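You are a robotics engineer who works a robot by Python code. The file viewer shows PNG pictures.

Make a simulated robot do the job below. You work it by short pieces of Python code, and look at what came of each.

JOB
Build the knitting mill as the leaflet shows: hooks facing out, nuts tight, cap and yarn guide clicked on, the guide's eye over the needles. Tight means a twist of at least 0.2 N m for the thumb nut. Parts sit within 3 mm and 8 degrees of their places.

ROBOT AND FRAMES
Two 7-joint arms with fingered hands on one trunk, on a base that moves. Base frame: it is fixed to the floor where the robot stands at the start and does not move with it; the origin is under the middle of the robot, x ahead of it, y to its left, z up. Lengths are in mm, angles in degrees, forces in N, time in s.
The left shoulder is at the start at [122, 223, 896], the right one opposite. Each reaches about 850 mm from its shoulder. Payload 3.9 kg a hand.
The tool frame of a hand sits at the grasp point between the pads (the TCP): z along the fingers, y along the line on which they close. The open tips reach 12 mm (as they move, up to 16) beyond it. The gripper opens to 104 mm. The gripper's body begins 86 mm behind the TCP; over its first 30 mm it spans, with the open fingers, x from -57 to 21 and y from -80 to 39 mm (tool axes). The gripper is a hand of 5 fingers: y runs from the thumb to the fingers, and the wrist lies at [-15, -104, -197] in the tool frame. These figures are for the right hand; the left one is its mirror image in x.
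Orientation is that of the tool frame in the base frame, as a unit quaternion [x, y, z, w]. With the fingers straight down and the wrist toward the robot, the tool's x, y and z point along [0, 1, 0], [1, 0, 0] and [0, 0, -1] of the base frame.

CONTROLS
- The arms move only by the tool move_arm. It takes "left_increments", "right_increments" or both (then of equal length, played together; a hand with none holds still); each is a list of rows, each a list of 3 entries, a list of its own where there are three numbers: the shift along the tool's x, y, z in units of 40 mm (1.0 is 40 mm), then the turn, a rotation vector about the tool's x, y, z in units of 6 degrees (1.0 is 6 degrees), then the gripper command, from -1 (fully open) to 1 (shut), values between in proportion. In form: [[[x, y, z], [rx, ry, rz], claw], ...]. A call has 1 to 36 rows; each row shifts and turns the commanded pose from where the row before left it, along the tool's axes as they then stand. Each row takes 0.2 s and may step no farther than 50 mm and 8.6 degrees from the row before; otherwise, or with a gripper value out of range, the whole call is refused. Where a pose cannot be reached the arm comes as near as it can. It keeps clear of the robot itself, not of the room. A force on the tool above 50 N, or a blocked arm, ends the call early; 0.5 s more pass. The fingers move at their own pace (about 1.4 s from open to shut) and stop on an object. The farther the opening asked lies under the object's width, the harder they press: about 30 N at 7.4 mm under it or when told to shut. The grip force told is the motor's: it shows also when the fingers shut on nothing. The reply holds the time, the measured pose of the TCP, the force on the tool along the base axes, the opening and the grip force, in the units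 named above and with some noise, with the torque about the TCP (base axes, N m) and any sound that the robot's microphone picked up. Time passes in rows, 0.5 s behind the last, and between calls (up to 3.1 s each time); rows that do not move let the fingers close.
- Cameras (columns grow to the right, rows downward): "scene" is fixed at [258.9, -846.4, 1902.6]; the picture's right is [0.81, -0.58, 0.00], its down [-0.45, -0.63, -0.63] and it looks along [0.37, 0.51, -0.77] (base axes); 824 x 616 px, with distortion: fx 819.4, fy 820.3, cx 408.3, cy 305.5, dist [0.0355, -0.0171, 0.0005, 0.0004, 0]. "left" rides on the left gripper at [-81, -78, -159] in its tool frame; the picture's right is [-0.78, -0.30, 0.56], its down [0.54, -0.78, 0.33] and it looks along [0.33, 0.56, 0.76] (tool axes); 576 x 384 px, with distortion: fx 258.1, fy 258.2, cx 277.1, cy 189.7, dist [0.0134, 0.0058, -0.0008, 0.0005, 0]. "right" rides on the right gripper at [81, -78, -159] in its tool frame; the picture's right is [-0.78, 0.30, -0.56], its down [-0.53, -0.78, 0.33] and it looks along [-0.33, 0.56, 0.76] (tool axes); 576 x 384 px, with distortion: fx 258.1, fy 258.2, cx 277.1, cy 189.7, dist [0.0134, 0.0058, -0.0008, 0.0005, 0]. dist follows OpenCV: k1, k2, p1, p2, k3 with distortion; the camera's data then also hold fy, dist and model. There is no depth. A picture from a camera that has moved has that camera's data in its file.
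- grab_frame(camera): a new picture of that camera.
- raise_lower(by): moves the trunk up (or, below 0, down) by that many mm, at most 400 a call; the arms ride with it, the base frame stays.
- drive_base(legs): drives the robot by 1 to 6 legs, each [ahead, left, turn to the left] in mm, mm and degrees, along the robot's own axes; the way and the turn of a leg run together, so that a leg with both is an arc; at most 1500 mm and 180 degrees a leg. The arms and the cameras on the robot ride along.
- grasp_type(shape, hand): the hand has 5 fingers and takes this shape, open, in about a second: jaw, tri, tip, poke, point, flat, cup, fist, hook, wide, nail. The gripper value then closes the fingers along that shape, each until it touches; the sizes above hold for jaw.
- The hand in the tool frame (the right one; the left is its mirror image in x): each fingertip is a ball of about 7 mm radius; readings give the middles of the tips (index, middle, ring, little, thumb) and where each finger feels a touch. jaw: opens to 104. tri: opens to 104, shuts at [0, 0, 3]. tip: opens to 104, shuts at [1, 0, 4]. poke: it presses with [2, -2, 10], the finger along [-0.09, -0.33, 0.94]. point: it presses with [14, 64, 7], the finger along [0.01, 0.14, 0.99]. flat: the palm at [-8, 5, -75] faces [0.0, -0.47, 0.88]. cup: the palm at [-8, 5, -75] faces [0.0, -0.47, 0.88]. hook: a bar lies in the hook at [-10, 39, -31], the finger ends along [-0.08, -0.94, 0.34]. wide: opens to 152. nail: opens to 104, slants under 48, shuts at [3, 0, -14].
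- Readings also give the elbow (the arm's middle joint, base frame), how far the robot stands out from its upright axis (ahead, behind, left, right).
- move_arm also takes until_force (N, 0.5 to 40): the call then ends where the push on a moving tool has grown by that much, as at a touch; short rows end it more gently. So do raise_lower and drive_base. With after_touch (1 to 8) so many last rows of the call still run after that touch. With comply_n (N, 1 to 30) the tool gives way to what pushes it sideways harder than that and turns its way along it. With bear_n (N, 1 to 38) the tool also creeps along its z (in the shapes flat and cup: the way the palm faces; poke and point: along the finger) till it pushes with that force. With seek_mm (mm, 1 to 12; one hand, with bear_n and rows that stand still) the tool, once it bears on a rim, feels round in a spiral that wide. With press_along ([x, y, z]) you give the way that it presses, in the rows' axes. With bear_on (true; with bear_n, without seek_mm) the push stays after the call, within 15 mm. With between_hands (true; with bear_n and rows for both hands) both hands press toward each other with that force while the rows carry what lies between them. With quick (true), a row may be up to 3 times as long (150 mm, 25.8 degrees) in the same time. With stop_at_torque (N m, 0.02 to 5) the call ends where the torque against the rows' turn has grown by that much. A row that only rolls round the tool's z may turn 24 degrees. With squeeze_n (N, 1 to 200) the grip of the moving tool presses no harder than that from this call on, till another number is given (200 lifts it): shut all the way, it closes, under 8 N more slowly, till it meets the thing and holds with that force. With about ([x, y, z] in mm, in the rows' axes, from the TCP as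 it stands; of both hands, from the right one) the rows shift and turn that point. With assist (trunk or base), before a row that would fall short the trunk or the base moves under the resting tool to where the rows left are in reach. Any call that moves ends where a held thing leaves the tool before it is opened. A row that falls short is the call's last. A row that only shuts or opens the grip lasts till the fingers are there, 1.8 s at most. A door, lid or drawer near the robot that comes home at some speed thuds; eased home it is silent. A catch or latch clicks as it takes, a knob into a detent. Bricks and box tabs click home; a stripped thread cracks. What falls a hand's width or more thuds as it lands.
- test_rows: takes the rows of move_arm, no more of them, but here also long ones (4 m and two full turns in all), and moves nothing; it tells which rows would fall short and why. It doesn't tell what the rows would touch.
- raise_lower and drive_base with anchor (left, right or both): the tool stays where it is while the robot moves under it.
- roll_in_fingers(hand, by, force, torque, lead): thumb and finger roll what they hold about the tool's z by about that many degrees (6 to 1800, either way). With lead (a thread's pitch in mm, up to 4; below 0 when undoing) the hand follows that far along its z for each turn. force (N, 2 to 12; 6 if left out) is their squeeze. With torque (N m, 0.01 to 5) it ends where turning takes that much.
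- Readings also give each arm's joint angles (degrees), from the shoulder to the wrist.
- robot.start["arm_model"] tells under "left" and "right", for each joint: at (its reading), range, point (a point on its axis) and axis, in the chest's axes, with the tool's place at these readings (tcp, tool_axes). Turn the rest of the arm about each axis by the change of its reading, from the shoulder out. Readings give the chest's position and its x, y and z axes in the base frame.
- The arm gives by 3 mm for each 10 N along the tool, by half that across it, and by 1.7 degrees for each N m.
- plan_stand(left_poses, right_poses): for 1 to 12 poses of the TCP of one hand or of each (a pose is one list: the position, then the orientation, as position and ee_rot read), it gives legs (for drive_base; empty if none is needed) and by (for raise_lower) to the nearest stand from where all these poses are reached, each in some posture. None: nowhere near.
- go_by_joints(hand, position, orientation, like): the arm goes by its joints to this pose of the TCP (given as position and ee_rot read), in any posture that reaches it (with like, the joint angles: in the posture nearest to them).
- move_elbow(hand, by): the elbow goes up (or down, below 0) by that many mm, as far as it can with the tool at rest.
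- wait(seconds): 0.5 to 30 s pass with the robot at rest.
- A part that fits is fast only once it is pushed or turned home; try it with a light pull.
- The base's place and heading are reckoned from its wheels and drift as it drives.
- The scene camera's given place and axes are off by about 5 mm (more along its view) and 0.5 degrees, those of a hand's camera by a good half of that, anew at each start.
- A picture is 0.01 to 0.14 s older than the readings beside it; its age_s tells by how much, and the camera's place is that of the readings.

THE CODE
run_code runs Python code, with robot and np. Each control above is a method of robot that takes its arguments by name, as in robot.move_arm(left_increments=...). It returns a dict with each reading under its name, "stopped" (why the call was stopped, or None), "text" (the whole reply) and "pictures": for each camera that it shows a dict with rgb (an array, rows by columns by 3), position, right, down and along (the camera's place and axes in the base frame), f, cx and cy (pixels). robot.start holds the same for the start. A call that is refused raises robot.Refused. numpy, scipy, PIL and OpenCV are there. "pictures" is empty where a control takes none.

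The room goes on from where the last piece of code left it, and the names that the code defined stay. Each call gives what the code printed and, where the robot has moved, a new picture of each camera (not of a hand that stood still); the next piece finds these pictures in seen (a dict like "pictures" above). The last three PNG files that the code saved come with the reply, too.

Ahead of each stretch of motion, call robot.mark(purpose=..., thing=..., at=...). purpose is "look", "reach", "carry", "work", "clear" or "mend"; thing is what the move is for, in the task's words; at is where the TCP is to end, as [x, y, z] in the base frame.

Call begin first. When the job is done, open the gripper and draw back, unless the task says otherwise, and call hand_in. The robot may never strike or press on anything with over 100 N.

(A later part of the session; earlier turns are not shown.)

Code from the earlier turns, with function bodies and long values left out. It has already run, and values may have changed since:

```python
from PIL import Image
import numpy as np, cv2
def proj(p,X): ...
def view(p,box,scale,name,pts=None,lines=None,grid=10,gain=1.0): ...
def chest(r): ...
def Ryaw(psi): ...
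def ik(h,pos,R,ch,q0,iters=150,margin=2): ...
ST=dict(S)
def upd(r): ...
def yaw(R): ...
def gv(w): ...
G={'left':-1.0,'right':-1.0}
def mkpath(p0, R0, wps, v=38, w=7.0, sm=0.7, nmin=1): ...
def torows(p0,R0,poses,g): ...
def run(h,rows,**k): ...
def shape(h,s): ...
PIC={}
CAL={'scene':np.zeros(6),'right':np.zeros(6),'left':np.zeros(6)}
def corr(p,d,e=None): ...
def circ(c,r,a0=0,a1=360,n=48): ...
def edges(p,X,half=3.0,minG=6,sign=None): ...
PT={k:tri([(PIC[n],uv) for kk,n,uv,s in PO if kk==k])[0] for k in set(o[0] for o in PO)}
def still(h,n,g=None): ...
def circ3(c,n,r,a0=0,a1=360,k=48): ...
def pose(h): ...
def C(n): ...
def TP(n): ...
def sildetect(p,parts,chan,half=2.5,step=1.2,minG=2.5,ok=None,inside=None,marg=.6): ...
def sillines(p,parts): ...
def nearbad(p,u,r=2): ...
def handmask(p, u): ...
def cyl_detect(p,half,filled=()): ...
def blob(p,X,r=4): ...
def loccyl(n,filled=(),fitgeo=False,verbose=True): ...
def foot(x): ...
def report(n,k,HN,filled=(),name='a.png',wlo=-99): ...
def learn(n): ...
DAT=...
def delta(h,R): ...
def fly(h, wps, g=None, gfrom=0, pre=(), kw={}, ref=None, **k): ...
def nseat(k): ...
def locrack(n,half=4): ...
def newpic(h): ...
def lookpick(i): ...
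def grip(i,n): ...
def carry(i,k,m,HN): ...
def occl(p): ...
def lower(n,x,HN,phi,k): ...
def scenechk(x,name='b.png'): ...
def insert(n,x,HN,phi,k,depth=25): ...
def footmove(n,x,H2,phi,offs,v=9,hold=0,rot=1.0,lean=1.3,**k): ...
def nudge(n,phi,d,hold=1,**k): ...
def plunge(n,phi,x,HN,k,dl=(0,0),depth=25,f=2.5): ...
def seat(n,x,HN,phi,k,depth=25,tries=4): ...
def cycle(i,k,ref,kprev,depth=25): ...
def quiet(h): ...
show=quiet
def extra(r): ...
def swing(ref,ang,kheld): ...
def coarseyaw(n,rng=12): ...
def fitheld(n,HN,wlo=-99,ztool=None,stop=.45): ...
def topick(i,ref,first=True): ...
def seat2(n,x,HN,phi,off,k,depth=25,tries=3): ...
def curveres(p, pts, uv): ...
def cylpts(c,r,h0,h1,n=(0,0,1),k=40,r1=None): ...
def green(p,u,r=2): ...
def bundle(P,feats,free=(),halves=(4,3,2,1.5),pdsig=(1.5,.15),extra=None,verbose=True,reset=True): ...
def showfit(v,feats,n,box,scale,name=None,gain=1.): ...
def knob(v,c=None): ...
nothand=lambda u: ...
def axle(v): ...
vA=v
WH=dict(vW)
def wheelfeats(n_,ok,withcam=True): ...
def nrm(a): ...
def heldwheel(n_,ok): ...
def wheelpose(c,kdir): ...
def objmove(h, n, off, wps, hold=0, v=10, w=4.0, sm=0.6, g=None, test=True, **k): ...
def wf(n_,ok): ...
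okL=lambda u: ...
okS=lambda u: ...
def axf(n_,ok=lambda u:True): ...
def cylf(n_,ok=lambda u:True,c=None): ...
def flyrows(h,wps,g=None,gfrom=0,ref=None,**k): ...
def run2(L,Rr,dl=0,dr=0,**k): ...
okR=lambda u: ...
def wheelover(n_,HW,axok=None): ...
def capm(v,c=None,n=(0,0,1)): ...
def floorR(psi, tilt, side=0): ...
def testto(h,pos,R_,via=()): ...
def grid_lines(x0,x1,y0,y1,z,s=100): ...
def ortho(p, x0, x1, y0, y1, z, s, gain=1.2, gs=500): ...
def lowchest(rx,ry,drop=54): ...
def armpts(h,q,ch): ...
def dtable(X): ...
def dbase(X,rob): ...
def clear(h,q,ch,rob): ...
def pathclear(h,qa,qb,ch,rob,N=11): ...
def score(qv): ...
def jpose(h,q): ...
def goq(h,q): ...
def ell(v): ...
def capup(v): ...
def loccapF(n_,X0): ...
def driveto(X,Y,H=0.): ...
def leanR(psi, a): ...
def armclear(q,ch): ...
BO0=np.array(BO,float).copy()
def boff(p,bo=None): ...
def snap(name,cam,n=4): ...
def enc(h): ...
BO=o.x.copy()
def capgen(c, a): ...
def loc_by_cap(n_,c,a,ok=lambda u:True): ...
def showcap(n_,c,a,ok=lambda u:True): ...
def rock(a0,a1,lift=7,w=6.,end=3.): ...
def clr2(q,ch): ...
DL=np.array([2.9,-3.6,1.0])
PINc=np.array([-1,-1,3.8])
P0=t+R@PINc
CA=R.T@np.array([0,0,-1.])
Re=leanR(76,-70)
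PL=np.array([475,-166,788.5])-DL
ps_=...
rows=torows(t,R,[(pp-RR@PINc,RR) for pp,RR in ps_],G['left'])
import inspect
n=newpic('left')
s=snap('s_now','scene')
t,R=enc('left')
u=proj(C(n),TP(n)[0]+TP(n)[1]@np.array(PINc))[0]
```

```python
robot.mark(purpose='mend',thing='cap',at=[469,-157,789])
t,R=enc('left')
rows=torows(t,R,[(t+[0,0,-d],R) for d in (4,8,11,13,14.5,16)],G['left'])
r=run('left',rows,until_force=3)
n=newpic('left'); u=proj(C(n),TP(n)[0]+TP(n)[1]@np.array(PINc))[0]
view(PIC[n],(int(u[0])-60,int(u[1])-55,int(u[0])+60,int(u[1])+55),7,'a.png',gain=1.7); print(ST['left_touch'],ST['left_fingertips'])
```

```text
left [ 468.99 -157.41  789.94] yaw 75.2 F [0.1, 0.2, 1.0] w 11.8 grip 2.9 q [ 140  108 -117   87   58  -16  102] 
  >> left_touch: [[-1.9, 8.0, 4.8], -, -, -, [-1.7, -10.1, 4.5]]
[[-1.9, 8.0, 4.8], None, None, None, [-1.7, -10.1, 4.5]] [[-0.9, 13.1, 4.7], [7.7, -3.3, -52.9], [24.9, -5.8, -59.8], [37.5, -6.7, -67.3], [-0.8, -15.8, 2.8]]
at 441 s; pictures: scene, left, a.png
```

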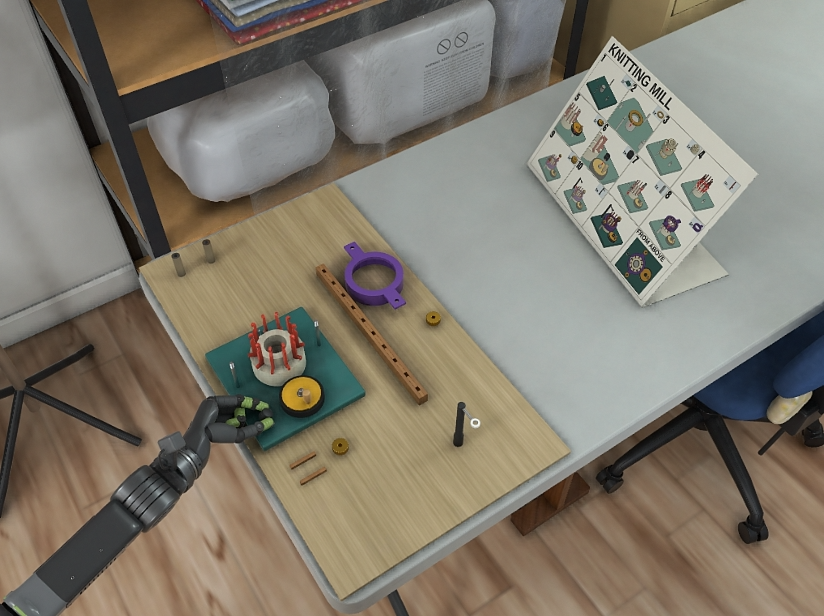

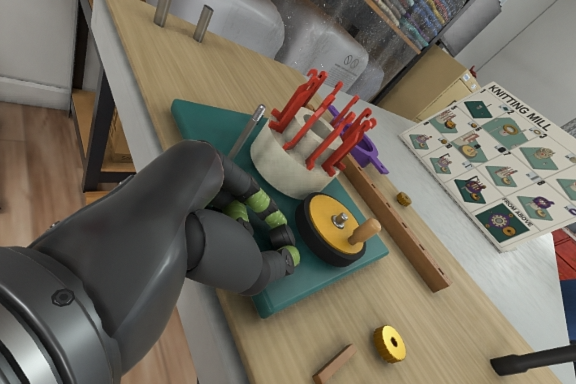

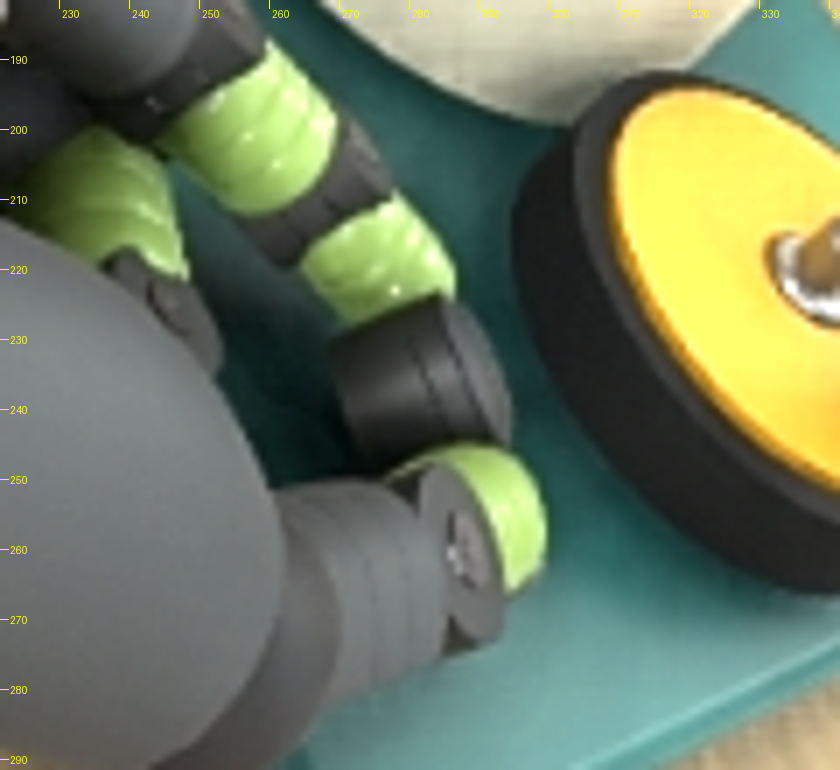

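```python
print(WH); print(vA)
hand=lambda u: not (u[0]<305 and u[1]>140+max(0,(u[0]-225))*1.1)
fe=cylf(n,hand)+axf(n)
v=bundle(dict(cy=([543.3,-88.1],.1)),fe,free=[n],halves=(6,4,3,2,1.5),pdsig=(3,.15))
showfit(v,fe,n,(230,70,400,280),4.5,'a.png')
t,R=TP(n); print(t, t-enc('left')[0])
for f in ST['left_fingertips']: print((t+R@np.array(f)).round(1))
print('pinch',t+R@np.array(PINc))
```

```text
{'c': array([788.35, 151.31, 781.13]), 'ry': np.float64(31.376870689335345), 'rh': np.float64(7.193864563132845), 'rt': np.float64(35.79532117964192), 'zb': np.float64(765.5837107938041), 'zt': np.float64(780.5786515107852), 'k': array([779.82, 132.94]), 'kz': np.float64(808.5487713551164), 'kr': np.float64(6.452214567227233), 'cam': array([781.39, -18.65, 789.46]), 'rc': np.float64(40.20399884806857)}
{'a': array([ 539.67, -168.6 ]), 'ar': np.float64(6.629123373182954), 'zb0': np.float64(777.9726501567866), 'z1': np.float64(798.2967373279401), 'pr': np.float64(2.933112803911355), 'zp': np.float64(808.1409933211665)}
   cy [543.23 -87.61] +- [0.11 0.15]
   pd l_127 [ 1.12  1.4  -1.25  0.06 -0.24 -0.87]
   feats [('l_127', 'cI', 19, 0.27), ('l_127', 'cB', 40, 0.26), ('l_127', 'ax', 39, 0.67)]
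[ 469.46 -163.92  790.42] [ 0.89 -3.25  1.55]
[ 477.4 -152.5  789.8]
[ 418.1 -153.9  801.6]
[ 405.4 -152.9  787.9]
[ 394.2 -150.7  778.7]
[ 468.2 -179.9  790. ]
pinch [ 472.98 -165.89  790.02]
at 441 s; pictures: a.png
```

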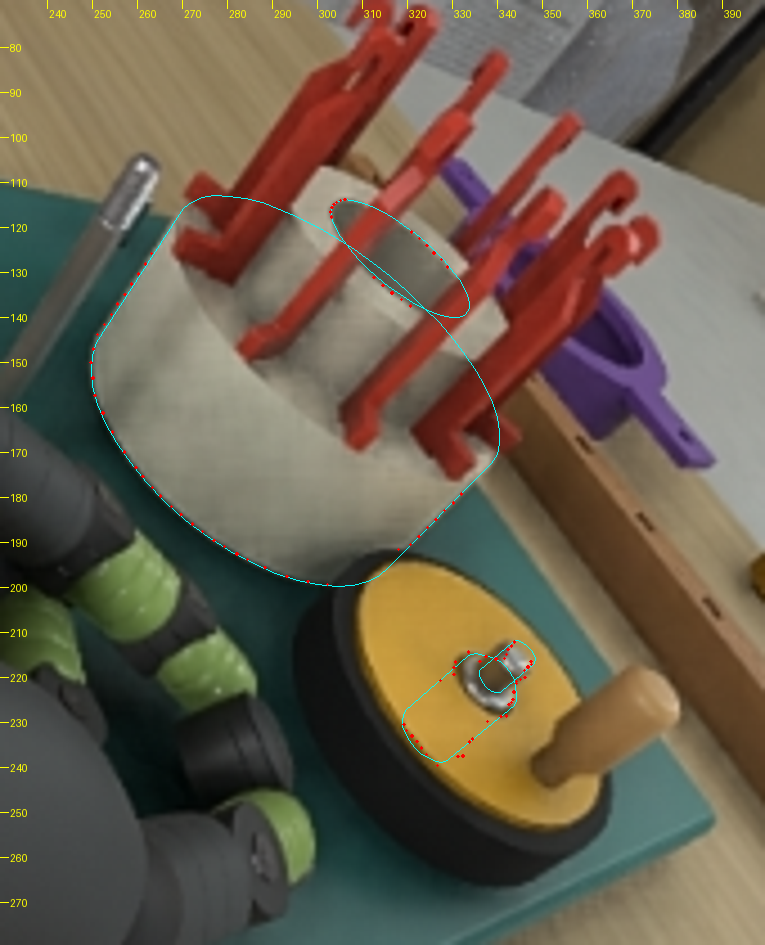

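```python
robot.mark(purpose='mend',thing='cap',at=[469,-157,788])
t,R=enc('left')
rows=torows(t,R,[(t+[0,0,-d],R) for d in (1,2)],G['left'])+still('left',1)
r=run('left',rows,until_force=3)
print(ST['left_fingertips'])
r=run('left',still('left',1,gv(23))+still('left',3,gv(23)))
n=newpic('left'); u=proj(C(n),TP(n)[0]+TP(n)[1]@np.array(PINc))[0]
view(PIC[n],(int(u[0])-60,int(u[1])-55,int(u[0])+60,int(u[1])+55),7,'a.png',gain=1.7); print(ST['left_fingertips'])
```

```text
left [ 468.29 -158.06  786.6 ] yaw 75.2 F [-0.2, -0.4, 2.5] w 11.8 grip 3.1 q [ 140  108 -117   87   58  -16  103] 
  >> left_touch: [[-0.7, 8.7, 5.3], -, -, -, [-0.6, -9.7, 3.8]]
[[-0.9, 13.1, 4.7], [7.7, -3.3, -52.9], [24.9, -5.8, -59.8], [37.5, -6.7, -67.3], [-0.8, -15.8, 2.8]]
left [ 469.53 -158.74  787.75] yaw 75.2 F [0.2, -0.2, -0.7] w 23.0 grip 0.0 q [ 140  108 -117   88   58  -16  103] 
  >> left_mean force: [0.0, 0.34, 1.31] | right_mean force: [-0.12, 0.01, 0.1]
[[0.6, 18.4, 3.8], [8.9, -3.4, -52.8], [24.9, -5.8, -59.8], [37.5, -6.7, -67.3], [-1.5, -20.5, 3.1]]
at 443 s; pictures: scene, left, a.png
```

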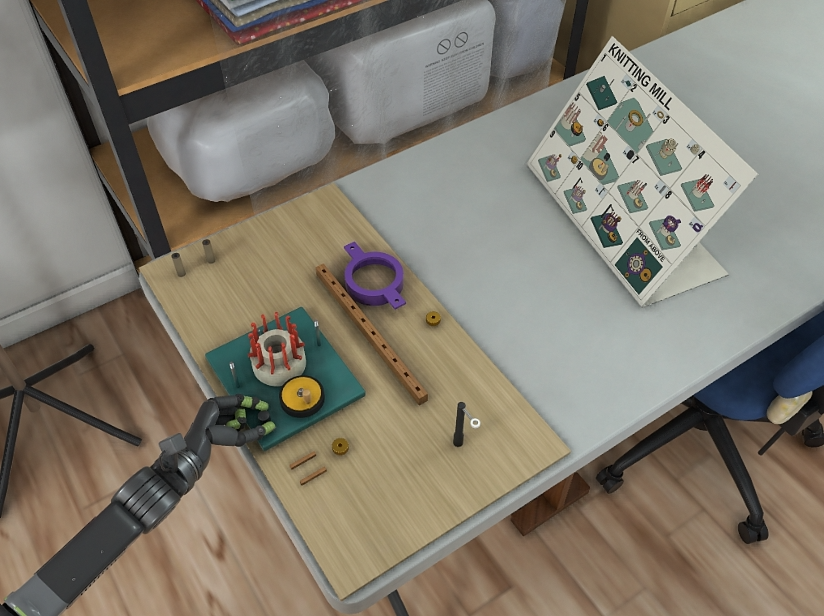

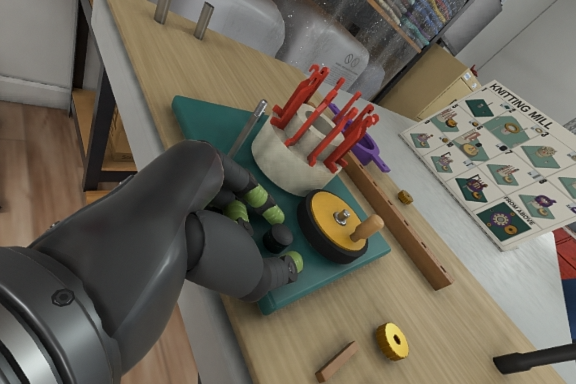

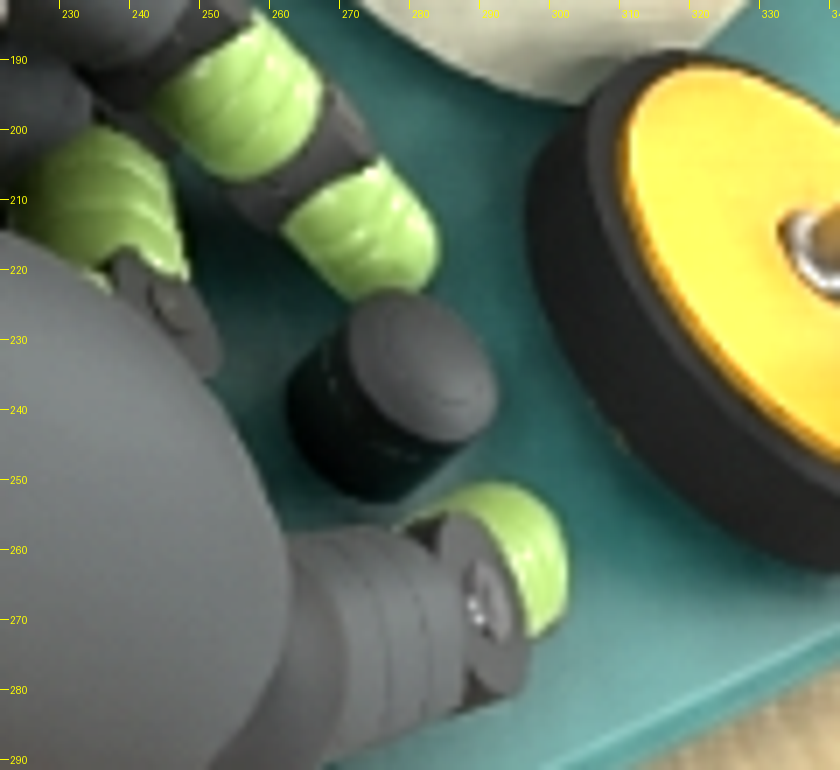

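```python
hand=lambda u: not (u[0]<308 and u[1]>135+max(0,(u[0]-225))*1.1)
fe=cylf(n,hand)+[dict(n=n,kind='s',t='cap',f=lambda v:capgen(np.r_[v['c'],778.5+7],[0,0,1]),chan=[.33,.33,.33],step=1.,minG=2)]
v=bundle(dict(cy=([543.3,-88.1],.1),c=([470,-165],8)),fe,free=[n],halves=(6,4,3,2,1.5),pdsig=(3,.15))
showfit(v,fe,n,(230,90,400,280),4.5,'a.png')
PT['cap']=np.r_[v['c'],792.5]; print(PT)
print(robot.start['left_joint angles'], robot.start['right_joint angles'], ST['right_joint angles'], ST['robot x, y, heading'], ST['stands out'])
```

```text
cy [543.3 -88.1] +- [0.1 0.1]
   c [ 471.27 -166.93] +- [0.37 0.32]
   pd l_128 [ 1.8   3.07 -1.61  0.01 -0.07  0.04]
   feats [('l_128', 'cI', 16, 0.2), ('l_128', 'cB', 42, 0.25), ('l_128', 'cap', 34, 0.09)]
{'sp1': array([565.39, 205.44, 811.15]), 'guideTop': array([ 701.33, -368.59,  870.47]), 'studFar': array([619.15, -90.66, 844.95]), 'sp2': array([505.57, 206.37, 814.28]), 'camHoleR': array([778.04, -94.7 , 789.62]), 'eye': array([ 700.13, -403.46,  869.19]), 'camHoleL': array([783.3 ,  56.17, 791.22]), 'nB': array([ 544.5, -271.8,  775.1]), 'nutA': array([ 815.29, -153.25,  775.49]), 'studFarB': array([619.25, -89.92, 778.79]), 'w': array([ 614.28, -408.15,  762.38]), 'c': array([ 772.91, -259.61,  817.15]), 'cam': array([781.35, -18.75, 789.48]), 'wh': array([788.35, 151.31, 781.13]), 'sp': array([543.21, -87.28, 806.67]), 'studNear': array([467.37, -83.57, 841.4 ]), 'studNearB': array([467.92, -83.21, 777.33]), 'peg': array([546.74, -12.49, 790.99]), 'c2': array([543.11, -88.92, 838.66]), 'axle': array([ 539.67, -168.6 ,  808.1 ]), 'cap': array([ 471.27, -166.93,  792.5 ])}
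[131.8, 24.8, -53.0, 83.9, 68.0, -115.4, 48.5] [156.3, 68.2, -69.0, 100.3, -82.7, 115.4, -145.9] [152.2, 36.0, -110.6, 74.9, -97.4, 116.2, -74.3] [-88.9, -862.4, -1.1] [649.0, 457.0, 774.0, 476.0]
at 443 s; pictures: a.png
```

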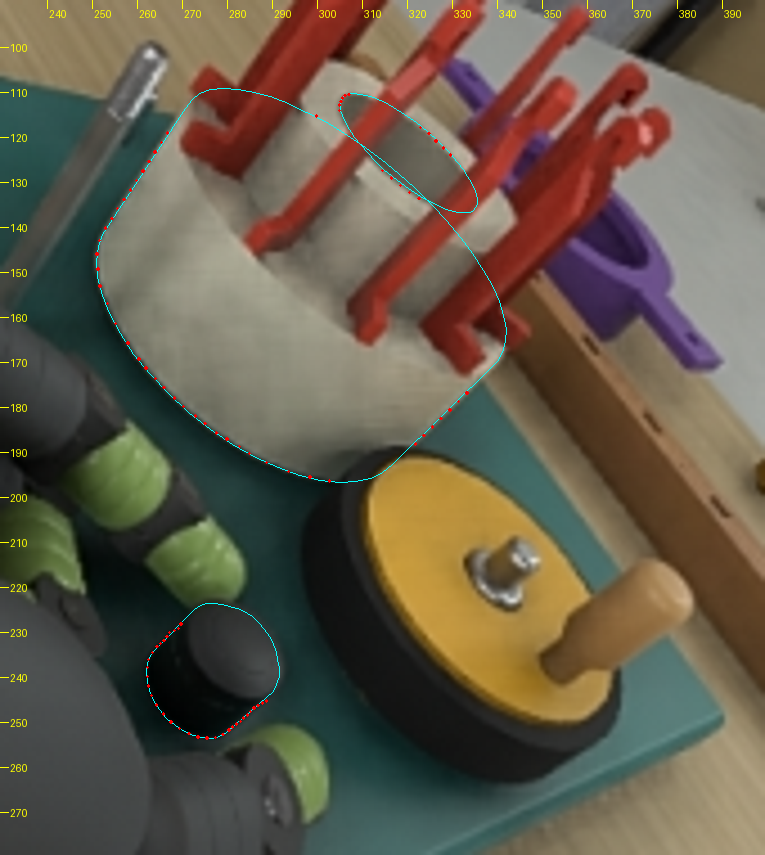

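```python
t,R=enc('left')
wpsL=[(t+[-2,-3,28],R,14),(t+[-25,-60,110],leanR(66,-62)),(np.array([420,-420,965.]),leanR(25,-25)),(np.array([420,-560,965.]),Ryaw(-20))]
ps=mkpath(t,R,wpsL,v=40,w=7); rowsL=torows(t,R,ps,G['left']); print(len(rowsL))
print(robot.test_rows(left_increments=rowsL)['text'])
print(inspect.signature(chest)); ch=chest(); q=np.array(ST['left_joint angles']); rob=ST['robot x, y, heading']
for p_,R_ in ps[::2]:
    q,e,el=ik('left',p_,R_,ch,q); print(p_.round(),q.round(),round(e,3),clear('left',q,ch,rob)[:2])
```

```text
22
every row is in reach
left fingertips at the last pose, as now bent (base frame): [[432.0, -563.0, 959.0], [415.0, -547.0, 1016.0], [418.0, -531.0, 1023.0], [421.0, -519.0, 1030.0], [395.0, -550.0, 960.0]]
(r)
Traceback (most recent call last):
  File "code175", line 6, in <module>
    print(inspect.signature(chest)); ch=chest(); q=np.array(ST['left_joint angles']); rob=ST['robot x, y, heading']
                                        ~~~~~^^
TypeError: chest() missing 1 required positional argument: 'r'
at 443 s; pictures: scene
```

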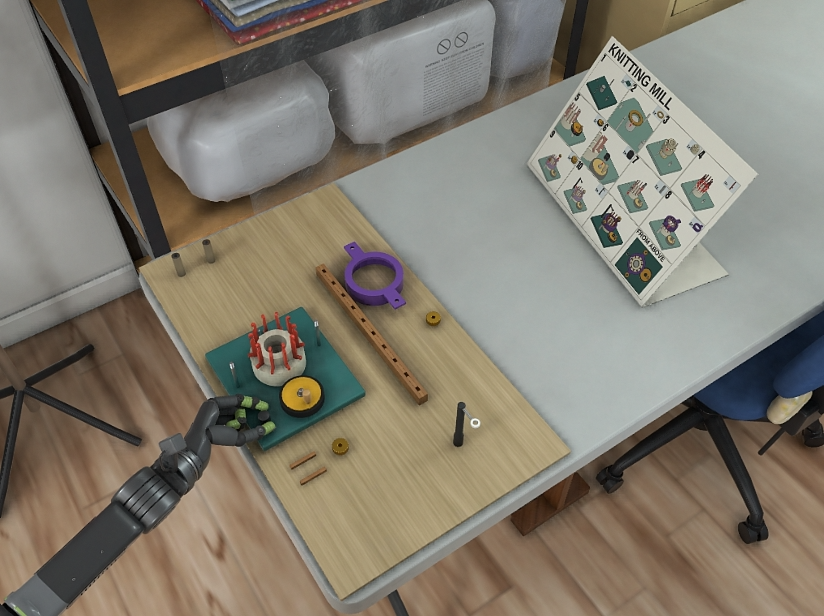

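```python
ch=chest(ST); q=np.array(ST['left_joint angles']); rob=ST['robot x, y, heading']
for p_,R_ in ps[::2]+[ps[-1]]:
    q,e,el=ik('left',p_,R_,ch,q); print(p_.round(),q.round(),round(e,3),clear('left',q,ch,rob)[:2])
print(DAT[-12:] and [(h,round(yaw(R_)),d.round(1)) for h,R_,d in DAT])
```

```text
Traceback (most recent call last):
  File "code176", line 4, in <module>
    q,e,el=ik('left',p_,R_,ch,q); print(p_.round(),q.round(),round(e,3),clear('left',q,ch,rob)[:2])
                                                                        ~~~~~^^^^^^^^^^^^^^^^^
  File "code132", line 11, in clear
    o,tw,Rw=armpts(h,q,ch); a=min((dtable(X)-r_,nm) for X,r_,nm in o); b=min((dbase(X,rob)-r_,nm) for X,r_,nm in o); return a,b,tw,Rw
                                                                         ~~~^^^^^^^^^^^^^^^^^^^^^^^^^^^^^^^^^^^^^^^
  File "code132", line 11, in <genexpr>
    o,tw,Rw=armpts(h,q,ch); a=min((dtable(X)-r_,nm) for X,r_,nm in o); b=min((dbase(X,rob)-r_,nm) for X,r_,nm in o); return a,b,tw,Rw
                                                                              ~~~~~^^^^^^^
  File "code132", line 9, in dbase
    def dbase(X,rob): r_=max(np.hypot(*(X[:2]-rob))-292,0); return np.hypot(r_,max(X[2]-240,0))
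                                        ~~~~~^~~~
ValueError: operands could not be broadcast together with shapes (2,) (3,)
at 443 s; pictures: none, as the robot has not moved
```

```python
ch=chest(ST); q=np.array(ST['left_joint angles']); rob=np.array(ST['robot x, y, heading'][:2])
for p_,R_ in ps[::2]+[ps[-1]]:
    q,e,el=ik('left',p_,R_,ch,q); print(p_.round(),q.round(),round(e,3),clear('left',q,ch,rob)[:2])
print([(h,round(yaw(R_)),d.round(1).tolist()) for h,R_,d in DAT])
```

```text
[ 469. -162.  792.] [ 143.  108. -118.   89.   54.  -18.  106.] 0.0 ((np.float64(2.193560007128557), 'curl'), (np.float64(589.663263198377), 'upper'))
[ 464. -171.  821.] [ 138.  109. -109.   91.   61.  -23.   99.] 0.0 ((np.float64(32.8079781872051), 'curl'), (np.float64(593.4276213962276), 'upper'))
[ 449. -209.  877.] [134. 109. -94.  96.  76. -38.  82.] 0.0 ((np.float64(95.26703068361776), 'curl'), (np.float64(597.3118447613234), 'upper'))
[ 440. -257.  909.] [135. 107. -85.  99.  83. -52.  71.] 0.001 ((np.float64(135.7859247414284), 'curl'), (np.float64(600.4496536609907), 'upper'))
[ 434. -306.  926.] [135. 103. -79. 101.  86. -64.  62.] 0.0 ((np.float64(152.28815469083884), 'tip'), (np.float64(600.8902092475116), 'upper'))
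[ 428. -355.  943.] [136.  97. -74. 102.  89. -76.  56.] 0.0 ((np.float64(169.11938999600792), 'tip'), (np.float64(600.8895339089345), 'upper'))
[ 422. -404.  959.] [137.  89. -70. 102.  91. -88.  52.] 0.0 ((np.float64(186.46064970505282), 'tip'), (np.float64(600.8884185410741), 'upper'))
[ 420. -446.  965.] [138.  83. -69. 103.  93. -92.  45.] 0.0 ((np.float64(192.3118334635656), 'tip'), (np.float64(600.8877479138631), 'upper'))
[ 420. -483.  965.] [139.  79. -69. 104.  95. -93.  38.] 0.0 ((np.float64(192.15455407419668), 'tip'), (np.float64(600.8876348228627), 'upper'))
[ 420. -520.  965.] [139.  74. -69. 105.  97. -94.  31.] 0.0 ((np.float64(196.10237255087614), 'tip'), (np.float64(600.8875062534779), 'upper'))
[ 420. -553.  965.] [139.  69. -69. 106.  98. -95.  25.] 0.0 ((np.float64(203.94445990230378), 'tip'), (np.float64(600.8873693349049), 'upper'))
[ 420. -560.  965.] [139.  68. -69. 106.  99. -95.  24.] 0.0 ((np.float64(205.98417579567231), 'tip'), (np.float64(600.8873387939524), 'upper'))
[('left', -3, [2.4, -1.8, 2.1]), ('left', -3, [2.1, -1.2, 1.9]), ('left', -3, [1.6, -0.7, 1.5]), ('left', 35, [4.3, -3.1, 1.6]), ('left', 35, [3.8, -2.6, 1.1]), ('left', 35, [2.4, -2.0, 1.8]), ('left', -3, [3.3, -1.2, 1.7]), ('left', 0, [1.6, -0.7, 1.8]), ('left', 2, [3.0, -2.4, 1.8]), ('left', -2, [2.3, -0.6, 1.6]), ('left', -37, [1.8, -0.2, 2.7]), ('left', -37, [2.0, 0.1, 2.6]), ('left', -3, [2.7, -1.1, 2.3]), ('left', -73, [2.8, 0.2, 2.1]), ('left', -72, [2.7, 0.6, 3.7]), ('left', -2, [3.9, -0.8, 1.2]), ('left', -6, [0.8, -1.0, 2.1]), ('left', 0, [2.1, -1.5, 1.1]), ('left', -2, [1.8, -0.3, 1.9]), ('left', -38, [1.8, -0.5, 2.2]), ('left', -38, [1.8, 0.0, 1.4]), ('left', -3, [3.1, -0.3, 0.9]), ('left', -73, [1.7, 0.6, 2.7]), ('left', -69, [1.9, 0.5, 2.9]), ('left', -3, [3.3,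 -0.9, 2.5]), ('left', -5, [0.9, -0.6, 1.8]), ('left', -2, [1.1, -1.8, 2.3]), ('left', -3, [3.6, -1.0, 2.4]), ('left', -40, [0.9, 0.4, 2.5]), ('left', -37, [2.4, 0.8, 1.5]), ('left', -3, [3.1, -0.7, 3.0]), ('left', -75, [3.2, -0.2, 2.9]), ('left', -70, [2.2, -0.4, 2.3]), ('left', -26, [2.2, 0.1, 3.0]), ('right', -13, [0.7, -3.1, 0.6]), ('right', -13, [2.4, -3.6, -1.3]), ('right', 5, [1.6, -4.7, 2.2]), ('right', 9, [2.1, -4.0, 2.2]), ('left', 0, [2.9, -3.8, 0.7])]
at 443 s; pictures: none, as the robot has not moved
```

```python
robot.mark(purpose='clear',thing='cap',at=[420,-560,965])
r=run('left',rowsL)
if not r['stopped']:
    robot.mark(purpose='reach',thing='cap',at=[620,-557,940])
    driveto(-2,-217,0)
print(pose('left')[0],pose('right')[0])
nl=newpic('left'); nr=newpic('right'); print(nl,nr)
```

```text
left [ 417.17 -555.46  964.03] yaw -20.7 F [-0.6, -0.9, 0.1] w 23.2 grip 0.1 q [144  70 -75 107 101 -93  22] 
leg [ 80.8 646.2   1.1] -> [3.3, -206.6, -1.2] None 23.2 [[-0.7, 8.7, 5.3], None, None, None, [-0.6, -9.7, 3.8]]
[508.42  98.16 965.54] [ 615.61 -560.4   938.85]
l_129 r_130
at 452 s; pictures: scene, right, left
```

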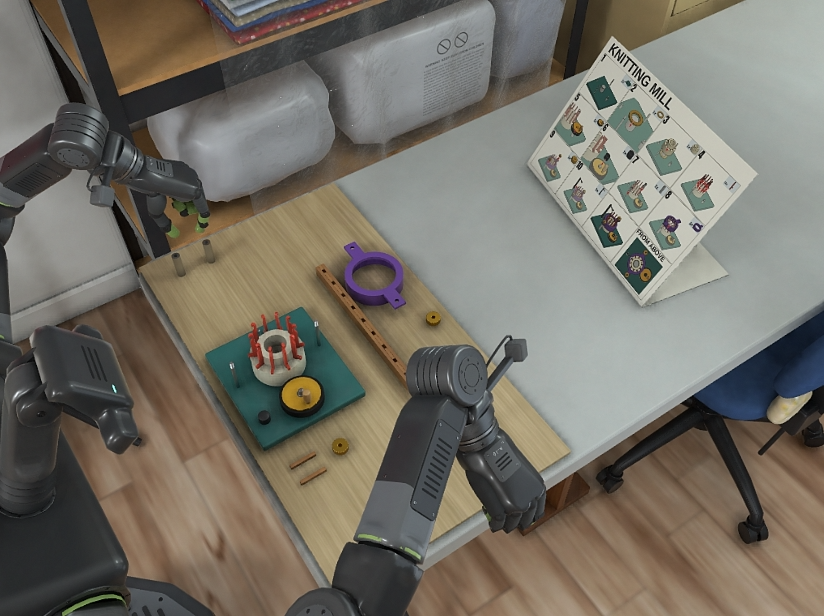

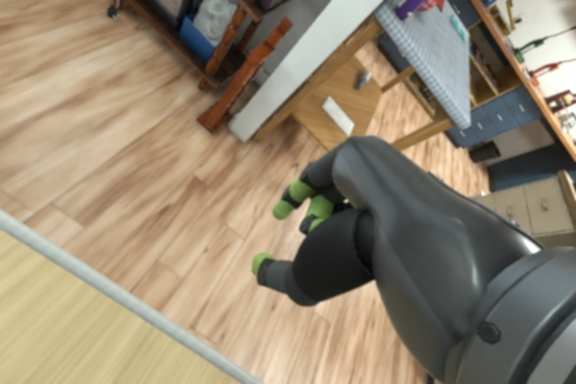

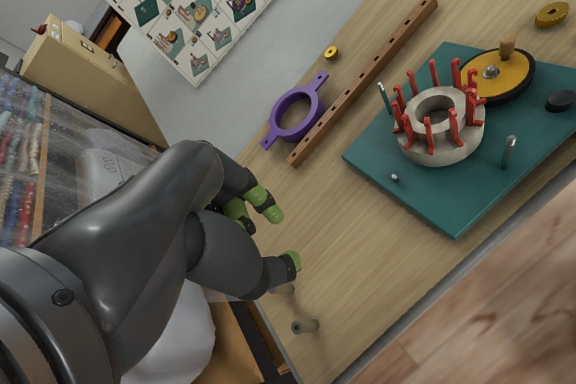

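```python
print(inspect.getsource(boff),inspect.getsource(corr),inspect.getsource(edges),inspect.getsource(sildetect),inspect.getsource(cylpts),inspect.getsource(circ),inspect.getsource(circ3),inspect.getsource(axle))
print(BO,BO0)
P_=np.array([PT[k] for k in ('sp1','sp2','studFar','studNear','peg','nB','nutA','camHoleL','camHoleR','axle','cap')])
view(C(nl),(240,0,576,384),2.6,'a.png',pts=P_,lines=[circ(np.r_[543.3,-88.1,838.66],18.2,n=50),circ(PT['cam'],40.2,n=50)],grid=20)
```

```text
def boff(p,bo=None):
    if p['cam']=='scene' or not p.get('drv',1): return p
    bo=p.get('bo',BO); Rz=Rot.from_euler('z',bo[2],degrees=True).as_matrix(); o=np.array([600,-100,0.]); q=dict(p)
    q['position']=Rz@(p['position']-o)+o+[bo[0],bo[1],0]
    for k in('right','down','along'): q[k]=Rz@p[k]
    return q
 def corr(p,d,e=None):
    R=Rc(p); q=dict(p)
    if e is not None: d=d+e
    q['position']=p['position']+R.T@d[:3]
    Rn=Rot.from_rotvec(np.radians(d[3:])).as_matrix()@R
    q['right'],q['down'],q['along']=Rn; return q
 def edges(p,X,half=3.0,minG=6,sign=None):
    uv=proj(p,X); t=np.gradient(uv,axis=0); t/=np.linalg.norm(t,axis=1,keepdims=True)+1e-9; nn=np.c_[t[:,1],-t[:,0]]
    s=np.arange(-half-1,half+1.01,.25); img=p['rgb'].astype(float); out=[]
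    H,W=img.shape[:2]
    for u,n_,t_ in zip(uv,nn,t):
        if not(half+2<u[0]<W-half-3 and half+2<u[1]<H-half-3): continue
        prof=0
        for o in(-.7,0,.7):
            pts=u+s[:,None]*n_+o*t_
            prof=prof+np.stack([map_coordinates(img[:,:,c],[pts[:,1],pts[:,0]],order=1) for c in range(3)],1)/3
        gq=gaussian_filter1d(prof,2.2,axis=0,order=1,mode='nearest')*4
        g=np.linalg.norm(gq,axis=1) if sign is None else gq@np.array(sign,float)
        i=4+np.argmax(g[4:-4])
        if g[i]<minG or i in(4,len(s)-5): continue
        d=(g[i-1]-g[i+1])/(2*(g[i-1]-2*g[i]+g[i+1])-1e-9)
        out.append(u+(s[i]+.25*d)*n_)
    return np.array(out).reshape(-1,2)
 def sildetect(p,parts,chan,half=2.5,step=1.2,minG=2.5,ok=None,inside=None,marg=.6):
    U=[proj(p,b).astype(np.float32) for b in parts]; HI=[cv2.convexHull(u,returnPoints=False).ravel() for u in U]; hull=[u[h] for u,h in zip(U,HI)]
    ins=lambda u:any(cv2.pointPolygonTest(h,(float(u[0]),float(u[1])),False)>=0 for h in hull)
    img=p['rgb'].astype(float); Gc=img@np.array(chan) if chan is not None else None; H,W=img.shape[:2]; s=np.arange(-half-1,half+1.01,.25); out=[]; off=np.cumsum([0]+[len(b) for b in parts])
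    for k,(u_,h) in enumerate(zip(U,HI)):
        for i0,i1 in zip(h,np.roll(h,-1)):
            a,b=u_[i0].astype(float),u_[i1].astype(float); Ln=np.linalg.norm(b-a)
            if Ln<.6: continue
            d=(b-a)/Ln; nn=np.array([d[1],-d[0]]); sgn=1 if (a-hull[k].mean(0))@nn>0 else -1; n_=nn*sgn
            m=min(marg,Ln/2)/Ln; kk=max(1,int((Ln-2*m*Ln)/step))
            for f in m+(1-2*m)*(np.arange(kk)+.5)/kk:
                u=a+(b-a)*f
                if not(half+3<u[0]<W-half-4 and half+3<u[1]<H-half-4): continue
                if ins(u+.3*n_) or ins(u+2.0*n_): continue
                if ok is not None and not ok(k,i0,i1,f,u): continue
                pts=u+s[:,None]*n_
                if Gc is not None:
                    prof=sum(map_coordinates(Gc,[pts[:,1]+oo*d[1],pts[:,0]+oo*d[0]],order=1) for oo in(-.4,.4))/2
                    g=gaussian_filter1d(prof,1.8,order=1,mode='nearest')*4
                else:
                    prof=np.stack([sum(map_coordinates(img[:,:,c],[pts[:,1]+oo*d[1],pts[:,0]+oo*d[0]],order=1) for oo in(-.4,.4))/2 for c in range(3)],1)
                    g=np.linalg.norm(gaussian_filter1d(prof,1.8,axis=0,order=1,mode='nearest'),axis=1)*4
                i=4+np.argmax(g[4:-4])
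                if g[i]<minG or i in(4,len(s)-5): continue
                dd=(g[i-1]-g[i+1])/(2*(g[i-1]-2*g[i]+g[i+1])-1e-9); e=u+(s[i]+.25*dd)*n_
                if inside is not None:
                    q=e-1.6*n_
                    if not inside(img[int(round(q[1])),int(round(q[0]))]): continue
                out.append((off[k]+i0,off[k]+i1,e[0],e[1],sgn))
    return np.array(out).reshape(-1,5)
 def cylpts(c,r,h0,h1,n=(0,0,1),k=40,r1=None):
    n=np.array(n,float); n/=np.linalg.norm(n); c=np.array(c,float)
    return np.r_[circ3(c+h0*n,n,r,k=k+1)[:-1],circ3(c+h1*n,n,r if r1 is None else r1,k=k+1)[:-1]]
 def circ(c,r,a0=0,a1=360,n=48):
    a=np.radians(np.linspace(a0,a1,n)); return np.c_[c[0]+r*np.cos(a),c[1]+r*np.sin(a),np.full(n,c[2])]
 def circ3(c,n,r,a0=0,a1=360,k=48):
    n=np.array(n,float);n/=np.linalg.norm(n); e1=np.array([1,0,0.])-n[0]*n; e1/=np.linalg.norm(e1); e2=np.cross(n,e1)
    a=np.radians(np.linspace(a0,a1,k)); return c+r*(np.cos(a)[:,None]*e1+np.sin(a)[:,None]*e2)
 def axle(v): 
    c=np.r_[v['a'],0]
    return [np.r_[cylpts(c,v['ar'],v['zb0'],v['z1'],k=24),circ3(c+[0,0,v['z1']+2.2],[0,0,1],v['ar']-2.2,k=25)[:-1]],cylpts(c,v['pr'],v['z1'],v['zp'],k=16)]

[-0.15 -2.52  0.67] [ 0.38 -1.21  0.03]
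at 452 s; pictures: a.png
```

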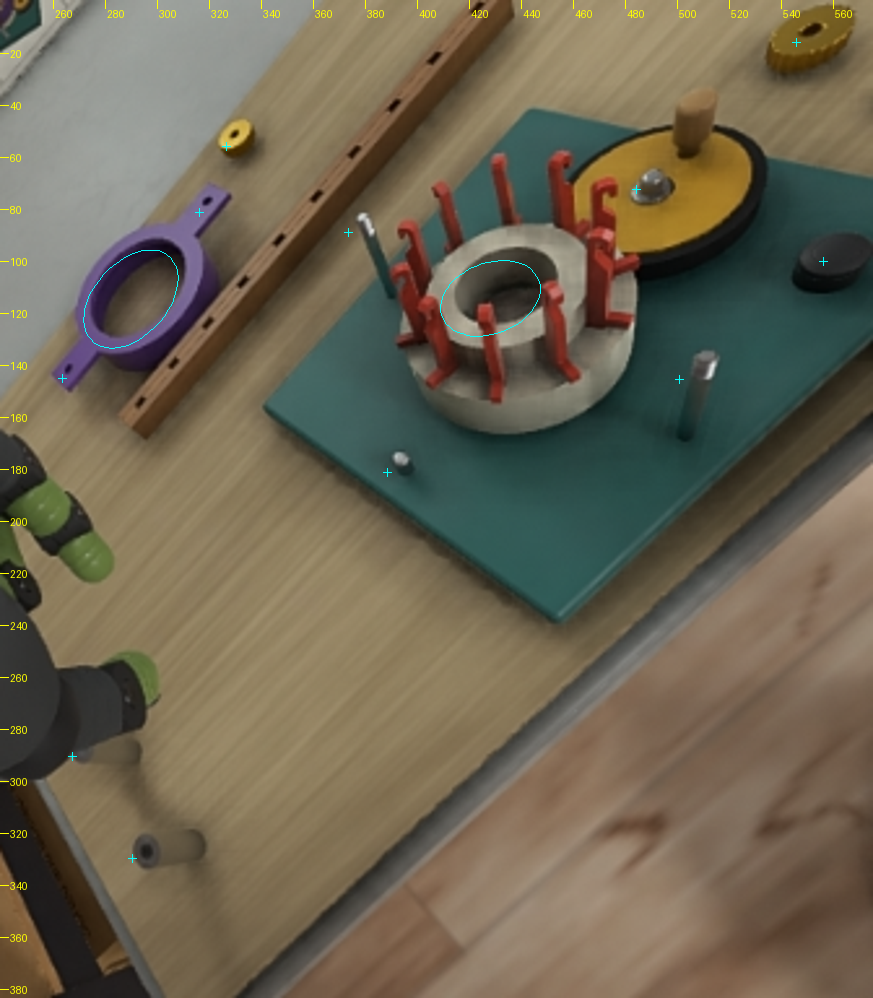

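```python
from scipy.optimize import least_squares
def px(x,y,box,s): return np.array([box[0]+x/s-.5,box[1]+y/s-.5])
obs={'sp2':(146,851),'peg':(400,458),'studFar':(362,217),'camHoleL':(69,369),'camHoleR':(207,201),'nutA':(235,134),'nB':(812,30)}
def fitBO(n_,obs,box,s):
    def f(x):
        p=dict(PIC[n_]); p['bo']=x[:3]; q=corr(boff(p),CAL[p['cam']],np.r_[x[3:],0,0,0])
        return np.concatenate([proj(q,PT[k])[0]-px(*uv,box,s) for k,uv in obs.items()]+[x[3:]/1.0])
    o=least_squares(f,np.r_[BO,0,0,0]); print(o.x.round(2),o.fun.round(1)); return o.x[:3]
BO=fitBO(nl,obs,(240,0),2.6); PIC[nl]['bo']=BO.copy(); PIC[nr]['bo']=BO.copy()
fe=cylf(nl)+[dict(n=nl,kind='c',t='cam',f=lambda v:circ(PT['cam'],40.2,n=50)),dict(n=nl,kind='s',t='cap',f=lambda v:capgen(np.r_[v['c'],778.5+7],[0,0,1]),chan=[.33,.33,.33],step=1.,minG=2)]+[dict(n=nl,kind='p',f=(lambda v,k=k:PT[k]),uv=px(*uv,(240,0),2.6),sig=.7) for k,uv in obs.items()]
v=bundle(dict(cy=([543.3,-88.1],.1),c=(PT['cap'][:2],2)),fe,free=[nl],halves=(3,2,1.5),pdsig=(1.5,.15))
showfit(v,fe,nl,(240,0,576,384),2.6,'a.png'); print(TP(nl)[0]-enc('left')[0])
```

```text
[0.41 5.82 0.59 0.04 0.02 0.05] [-0.3 -1.3 -0.1  0.7 -0.3  0.8  0.2  0.4  0.1  1.  -0.2  1.4  0.5 -1.7  0.   0.   0.1]
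   cy [543.28 -88.08] +- [0.1 0.1]
   c [ 471.31 -164.23] +- [0.21 0.27]
   pd l_129 [-0.75 -3.73 -0.58  0.59 -0.15  0.02]
   feats [('l_129', 'cI', 35, 0.19), ('l_129', 'cB', 43, 0.13), ('l_129', 'cam', 50, 0.08), ('l_129', 'cap', 34, 0.13), ('l_129', 'p', 2, 1.25), ('l_129', 'p', 2, 0.69), ('l_129', 'p', 2, 0.57), ('l_129', 'p', 2, 0.21), ('l_129', 'p', 2, 0.04), ('l_129', 'p', 2, 0.2), ('l_129', 'p', 2, 1.41)]
[ 1.39 -2.99  2.57]
at 452 s; pictures: a.png
```

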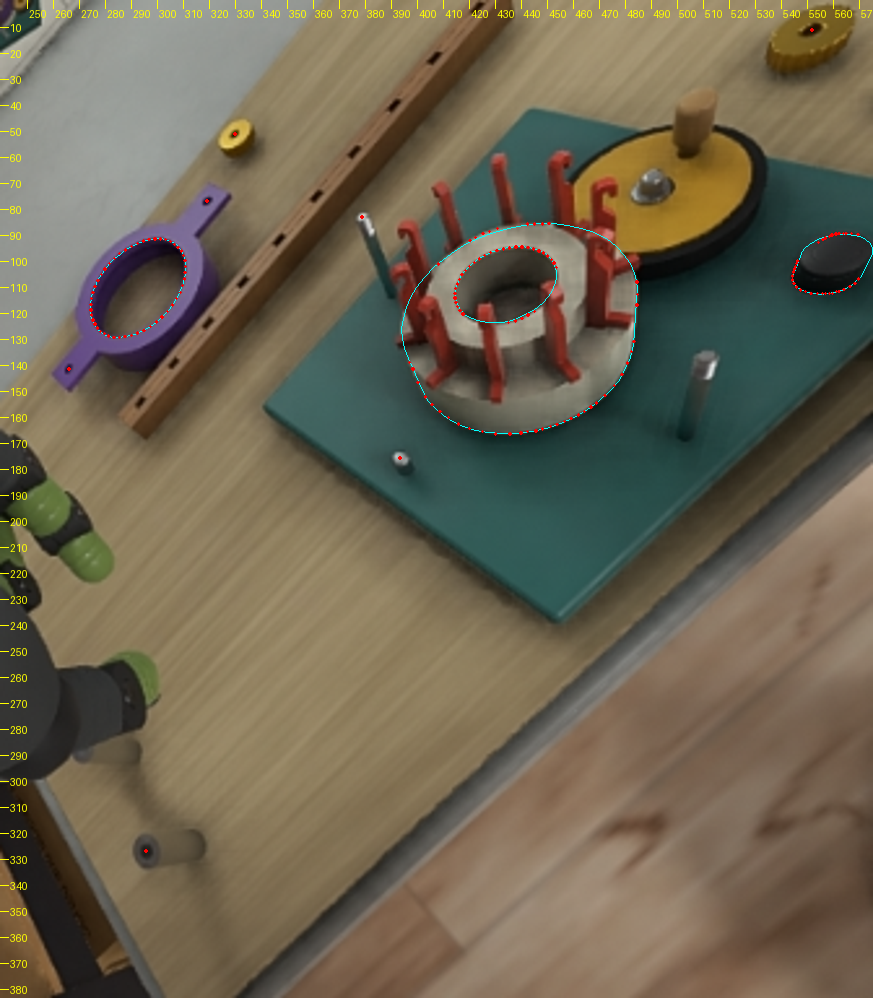

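```python
BO=BO+[-.3,-2,0]; 
robot.mark(purpose='reach',thing='cap',at=[471,-167,815])
shape('right','tri')
r=fly('right',[(np.array([520,-300,915.]),Ryaw(-68)),(np.array([473,-175,860.]),Ryaw(-60)),(np.array([471.3,-166.5,818.]),Ryaw(-60),22)],g=gv(36),v=45,kw=dict(squeeze_n=5))
print(ST['right_fingertips'])
nr=newpic('right'); print(nr)
view(C(nr),(120,100,400,340),3.5,'a.png',pts=np.array([PT['cap'],PT['axle']]),lines=sillines(C(nr),capgen(np.r_[PT['cap'][:2],785.5],[0,0,1])),grid=20)
```

```text
[[7.7, 58.2, 2.9], [-9.0, 52.1, 4.6], [-25.0, -6.7, -55.8], [-36.5, -7.0, -61.3], [-0.3, -58.9, 1.8]]
right [ 469.47 -166.98  816.44] yaw -60.7 F [-0.5, -0.9, -0.2] w 36.5 grip 0.1 q [ 146   -6 -100   94  -74  110  -29] 
[[9.3, 24.2, 3.7], [-9.2, 25.0, 3.1], [-25.3, -7.2, -55.8], [-36.5, -7.0, -61.3], [0.6, -26.0, 2.9]]
r_131
at 456 s; pictures: scene, right, a.png
```

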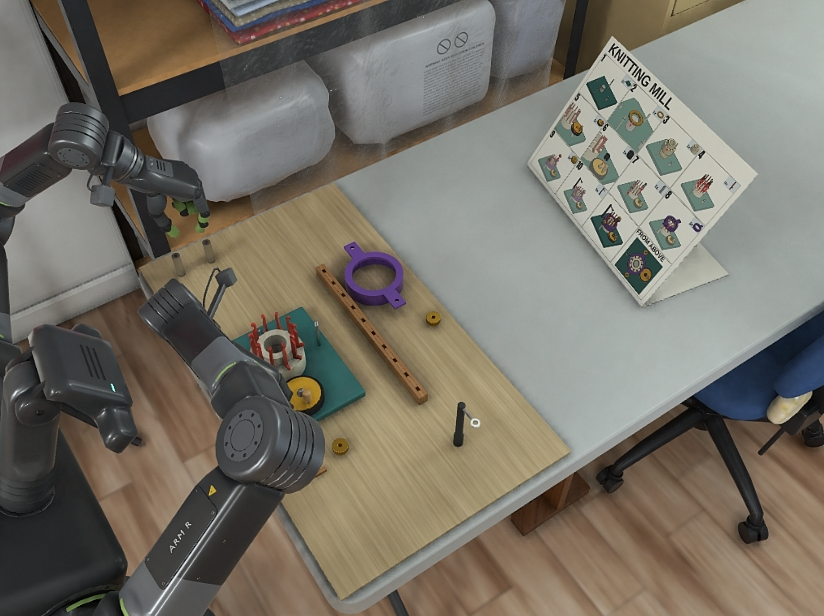

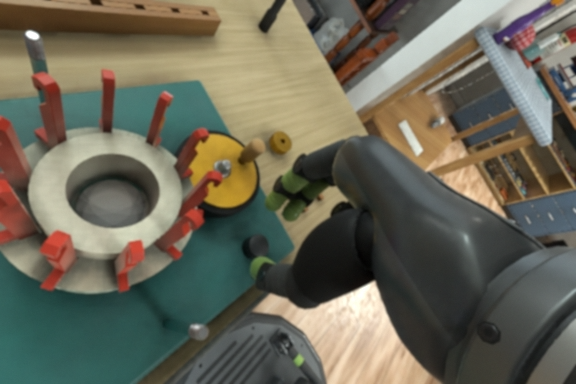

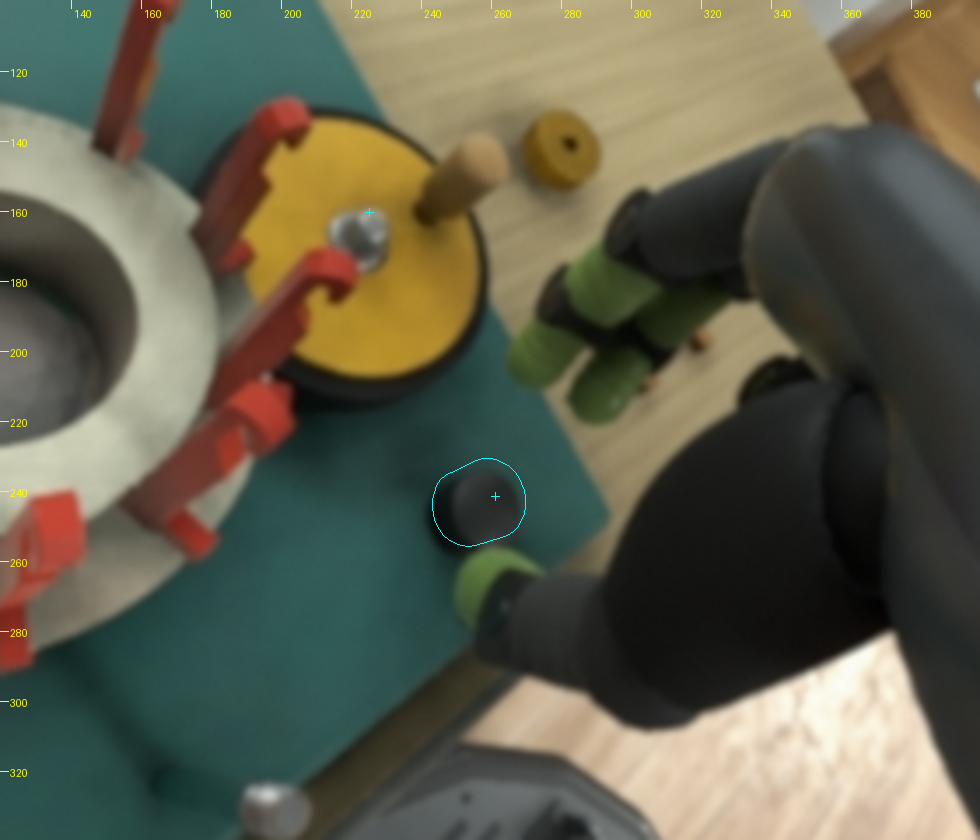

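```python
def yelf(n_,ok=lambda u:True): return [dict(n=n_,kind='c',t='yel',f=lambda v:circ(np.r_[v['w'],798.5],31.4,n=60),ok=lambda u,n_=n_:ok(u) and not nearbad(PIC[n_],u),sig=.5)]
fe=cylf(nr)+yelf(nr)+[dict(n=nr,kind='s',t='cap',f=lambda v:capgen(np.r_[v['c'],778.5+7],[0,0,1]),chan=[.33,.33,.33],step=1.,minG=1.5)]
v=bundle(dict(cy=([543.3,-88.1],.1),w=([539.7,-168.6],.3),c=(PT['cap'][:2],2)),fe,free=[nr],halves=(7,5,3,2,1.5),pdsig=(3,.2))
showfit(v,fe,nr,(0,100,320,320),3.2,'a.png',gain=1.3); print(TP(nr)[0],TP(nr)[0]-enc('right')[0]); t,R=TP(nr); print(R.T@(np.r_[v['c'],787.5]-t))
```

```text
cy [543.31 -88.13] +- [0.1 0.1]
   w [ 539.58 -168.31] +- [0.25 0.22]
   c [ 472.63 -165.25] +- [0.27 0.33]
   pd r_131 [ 0.3  -4.29 -0.43  0.33  0.43  0.9 ]
   feats [('r_131', 'cI', 50, 0.19), ('r_131', 'cB', 89, 0.12), ('r_131', 'yel', 26, 0.17), ('r_131', 'cap', 33, 0.23)]
[ 473.22 -164.96  817.68] [ 3.26 -1.7   0.86]
[-0.56  0.26 30.18]
at 456 s; pictures: a.png
```

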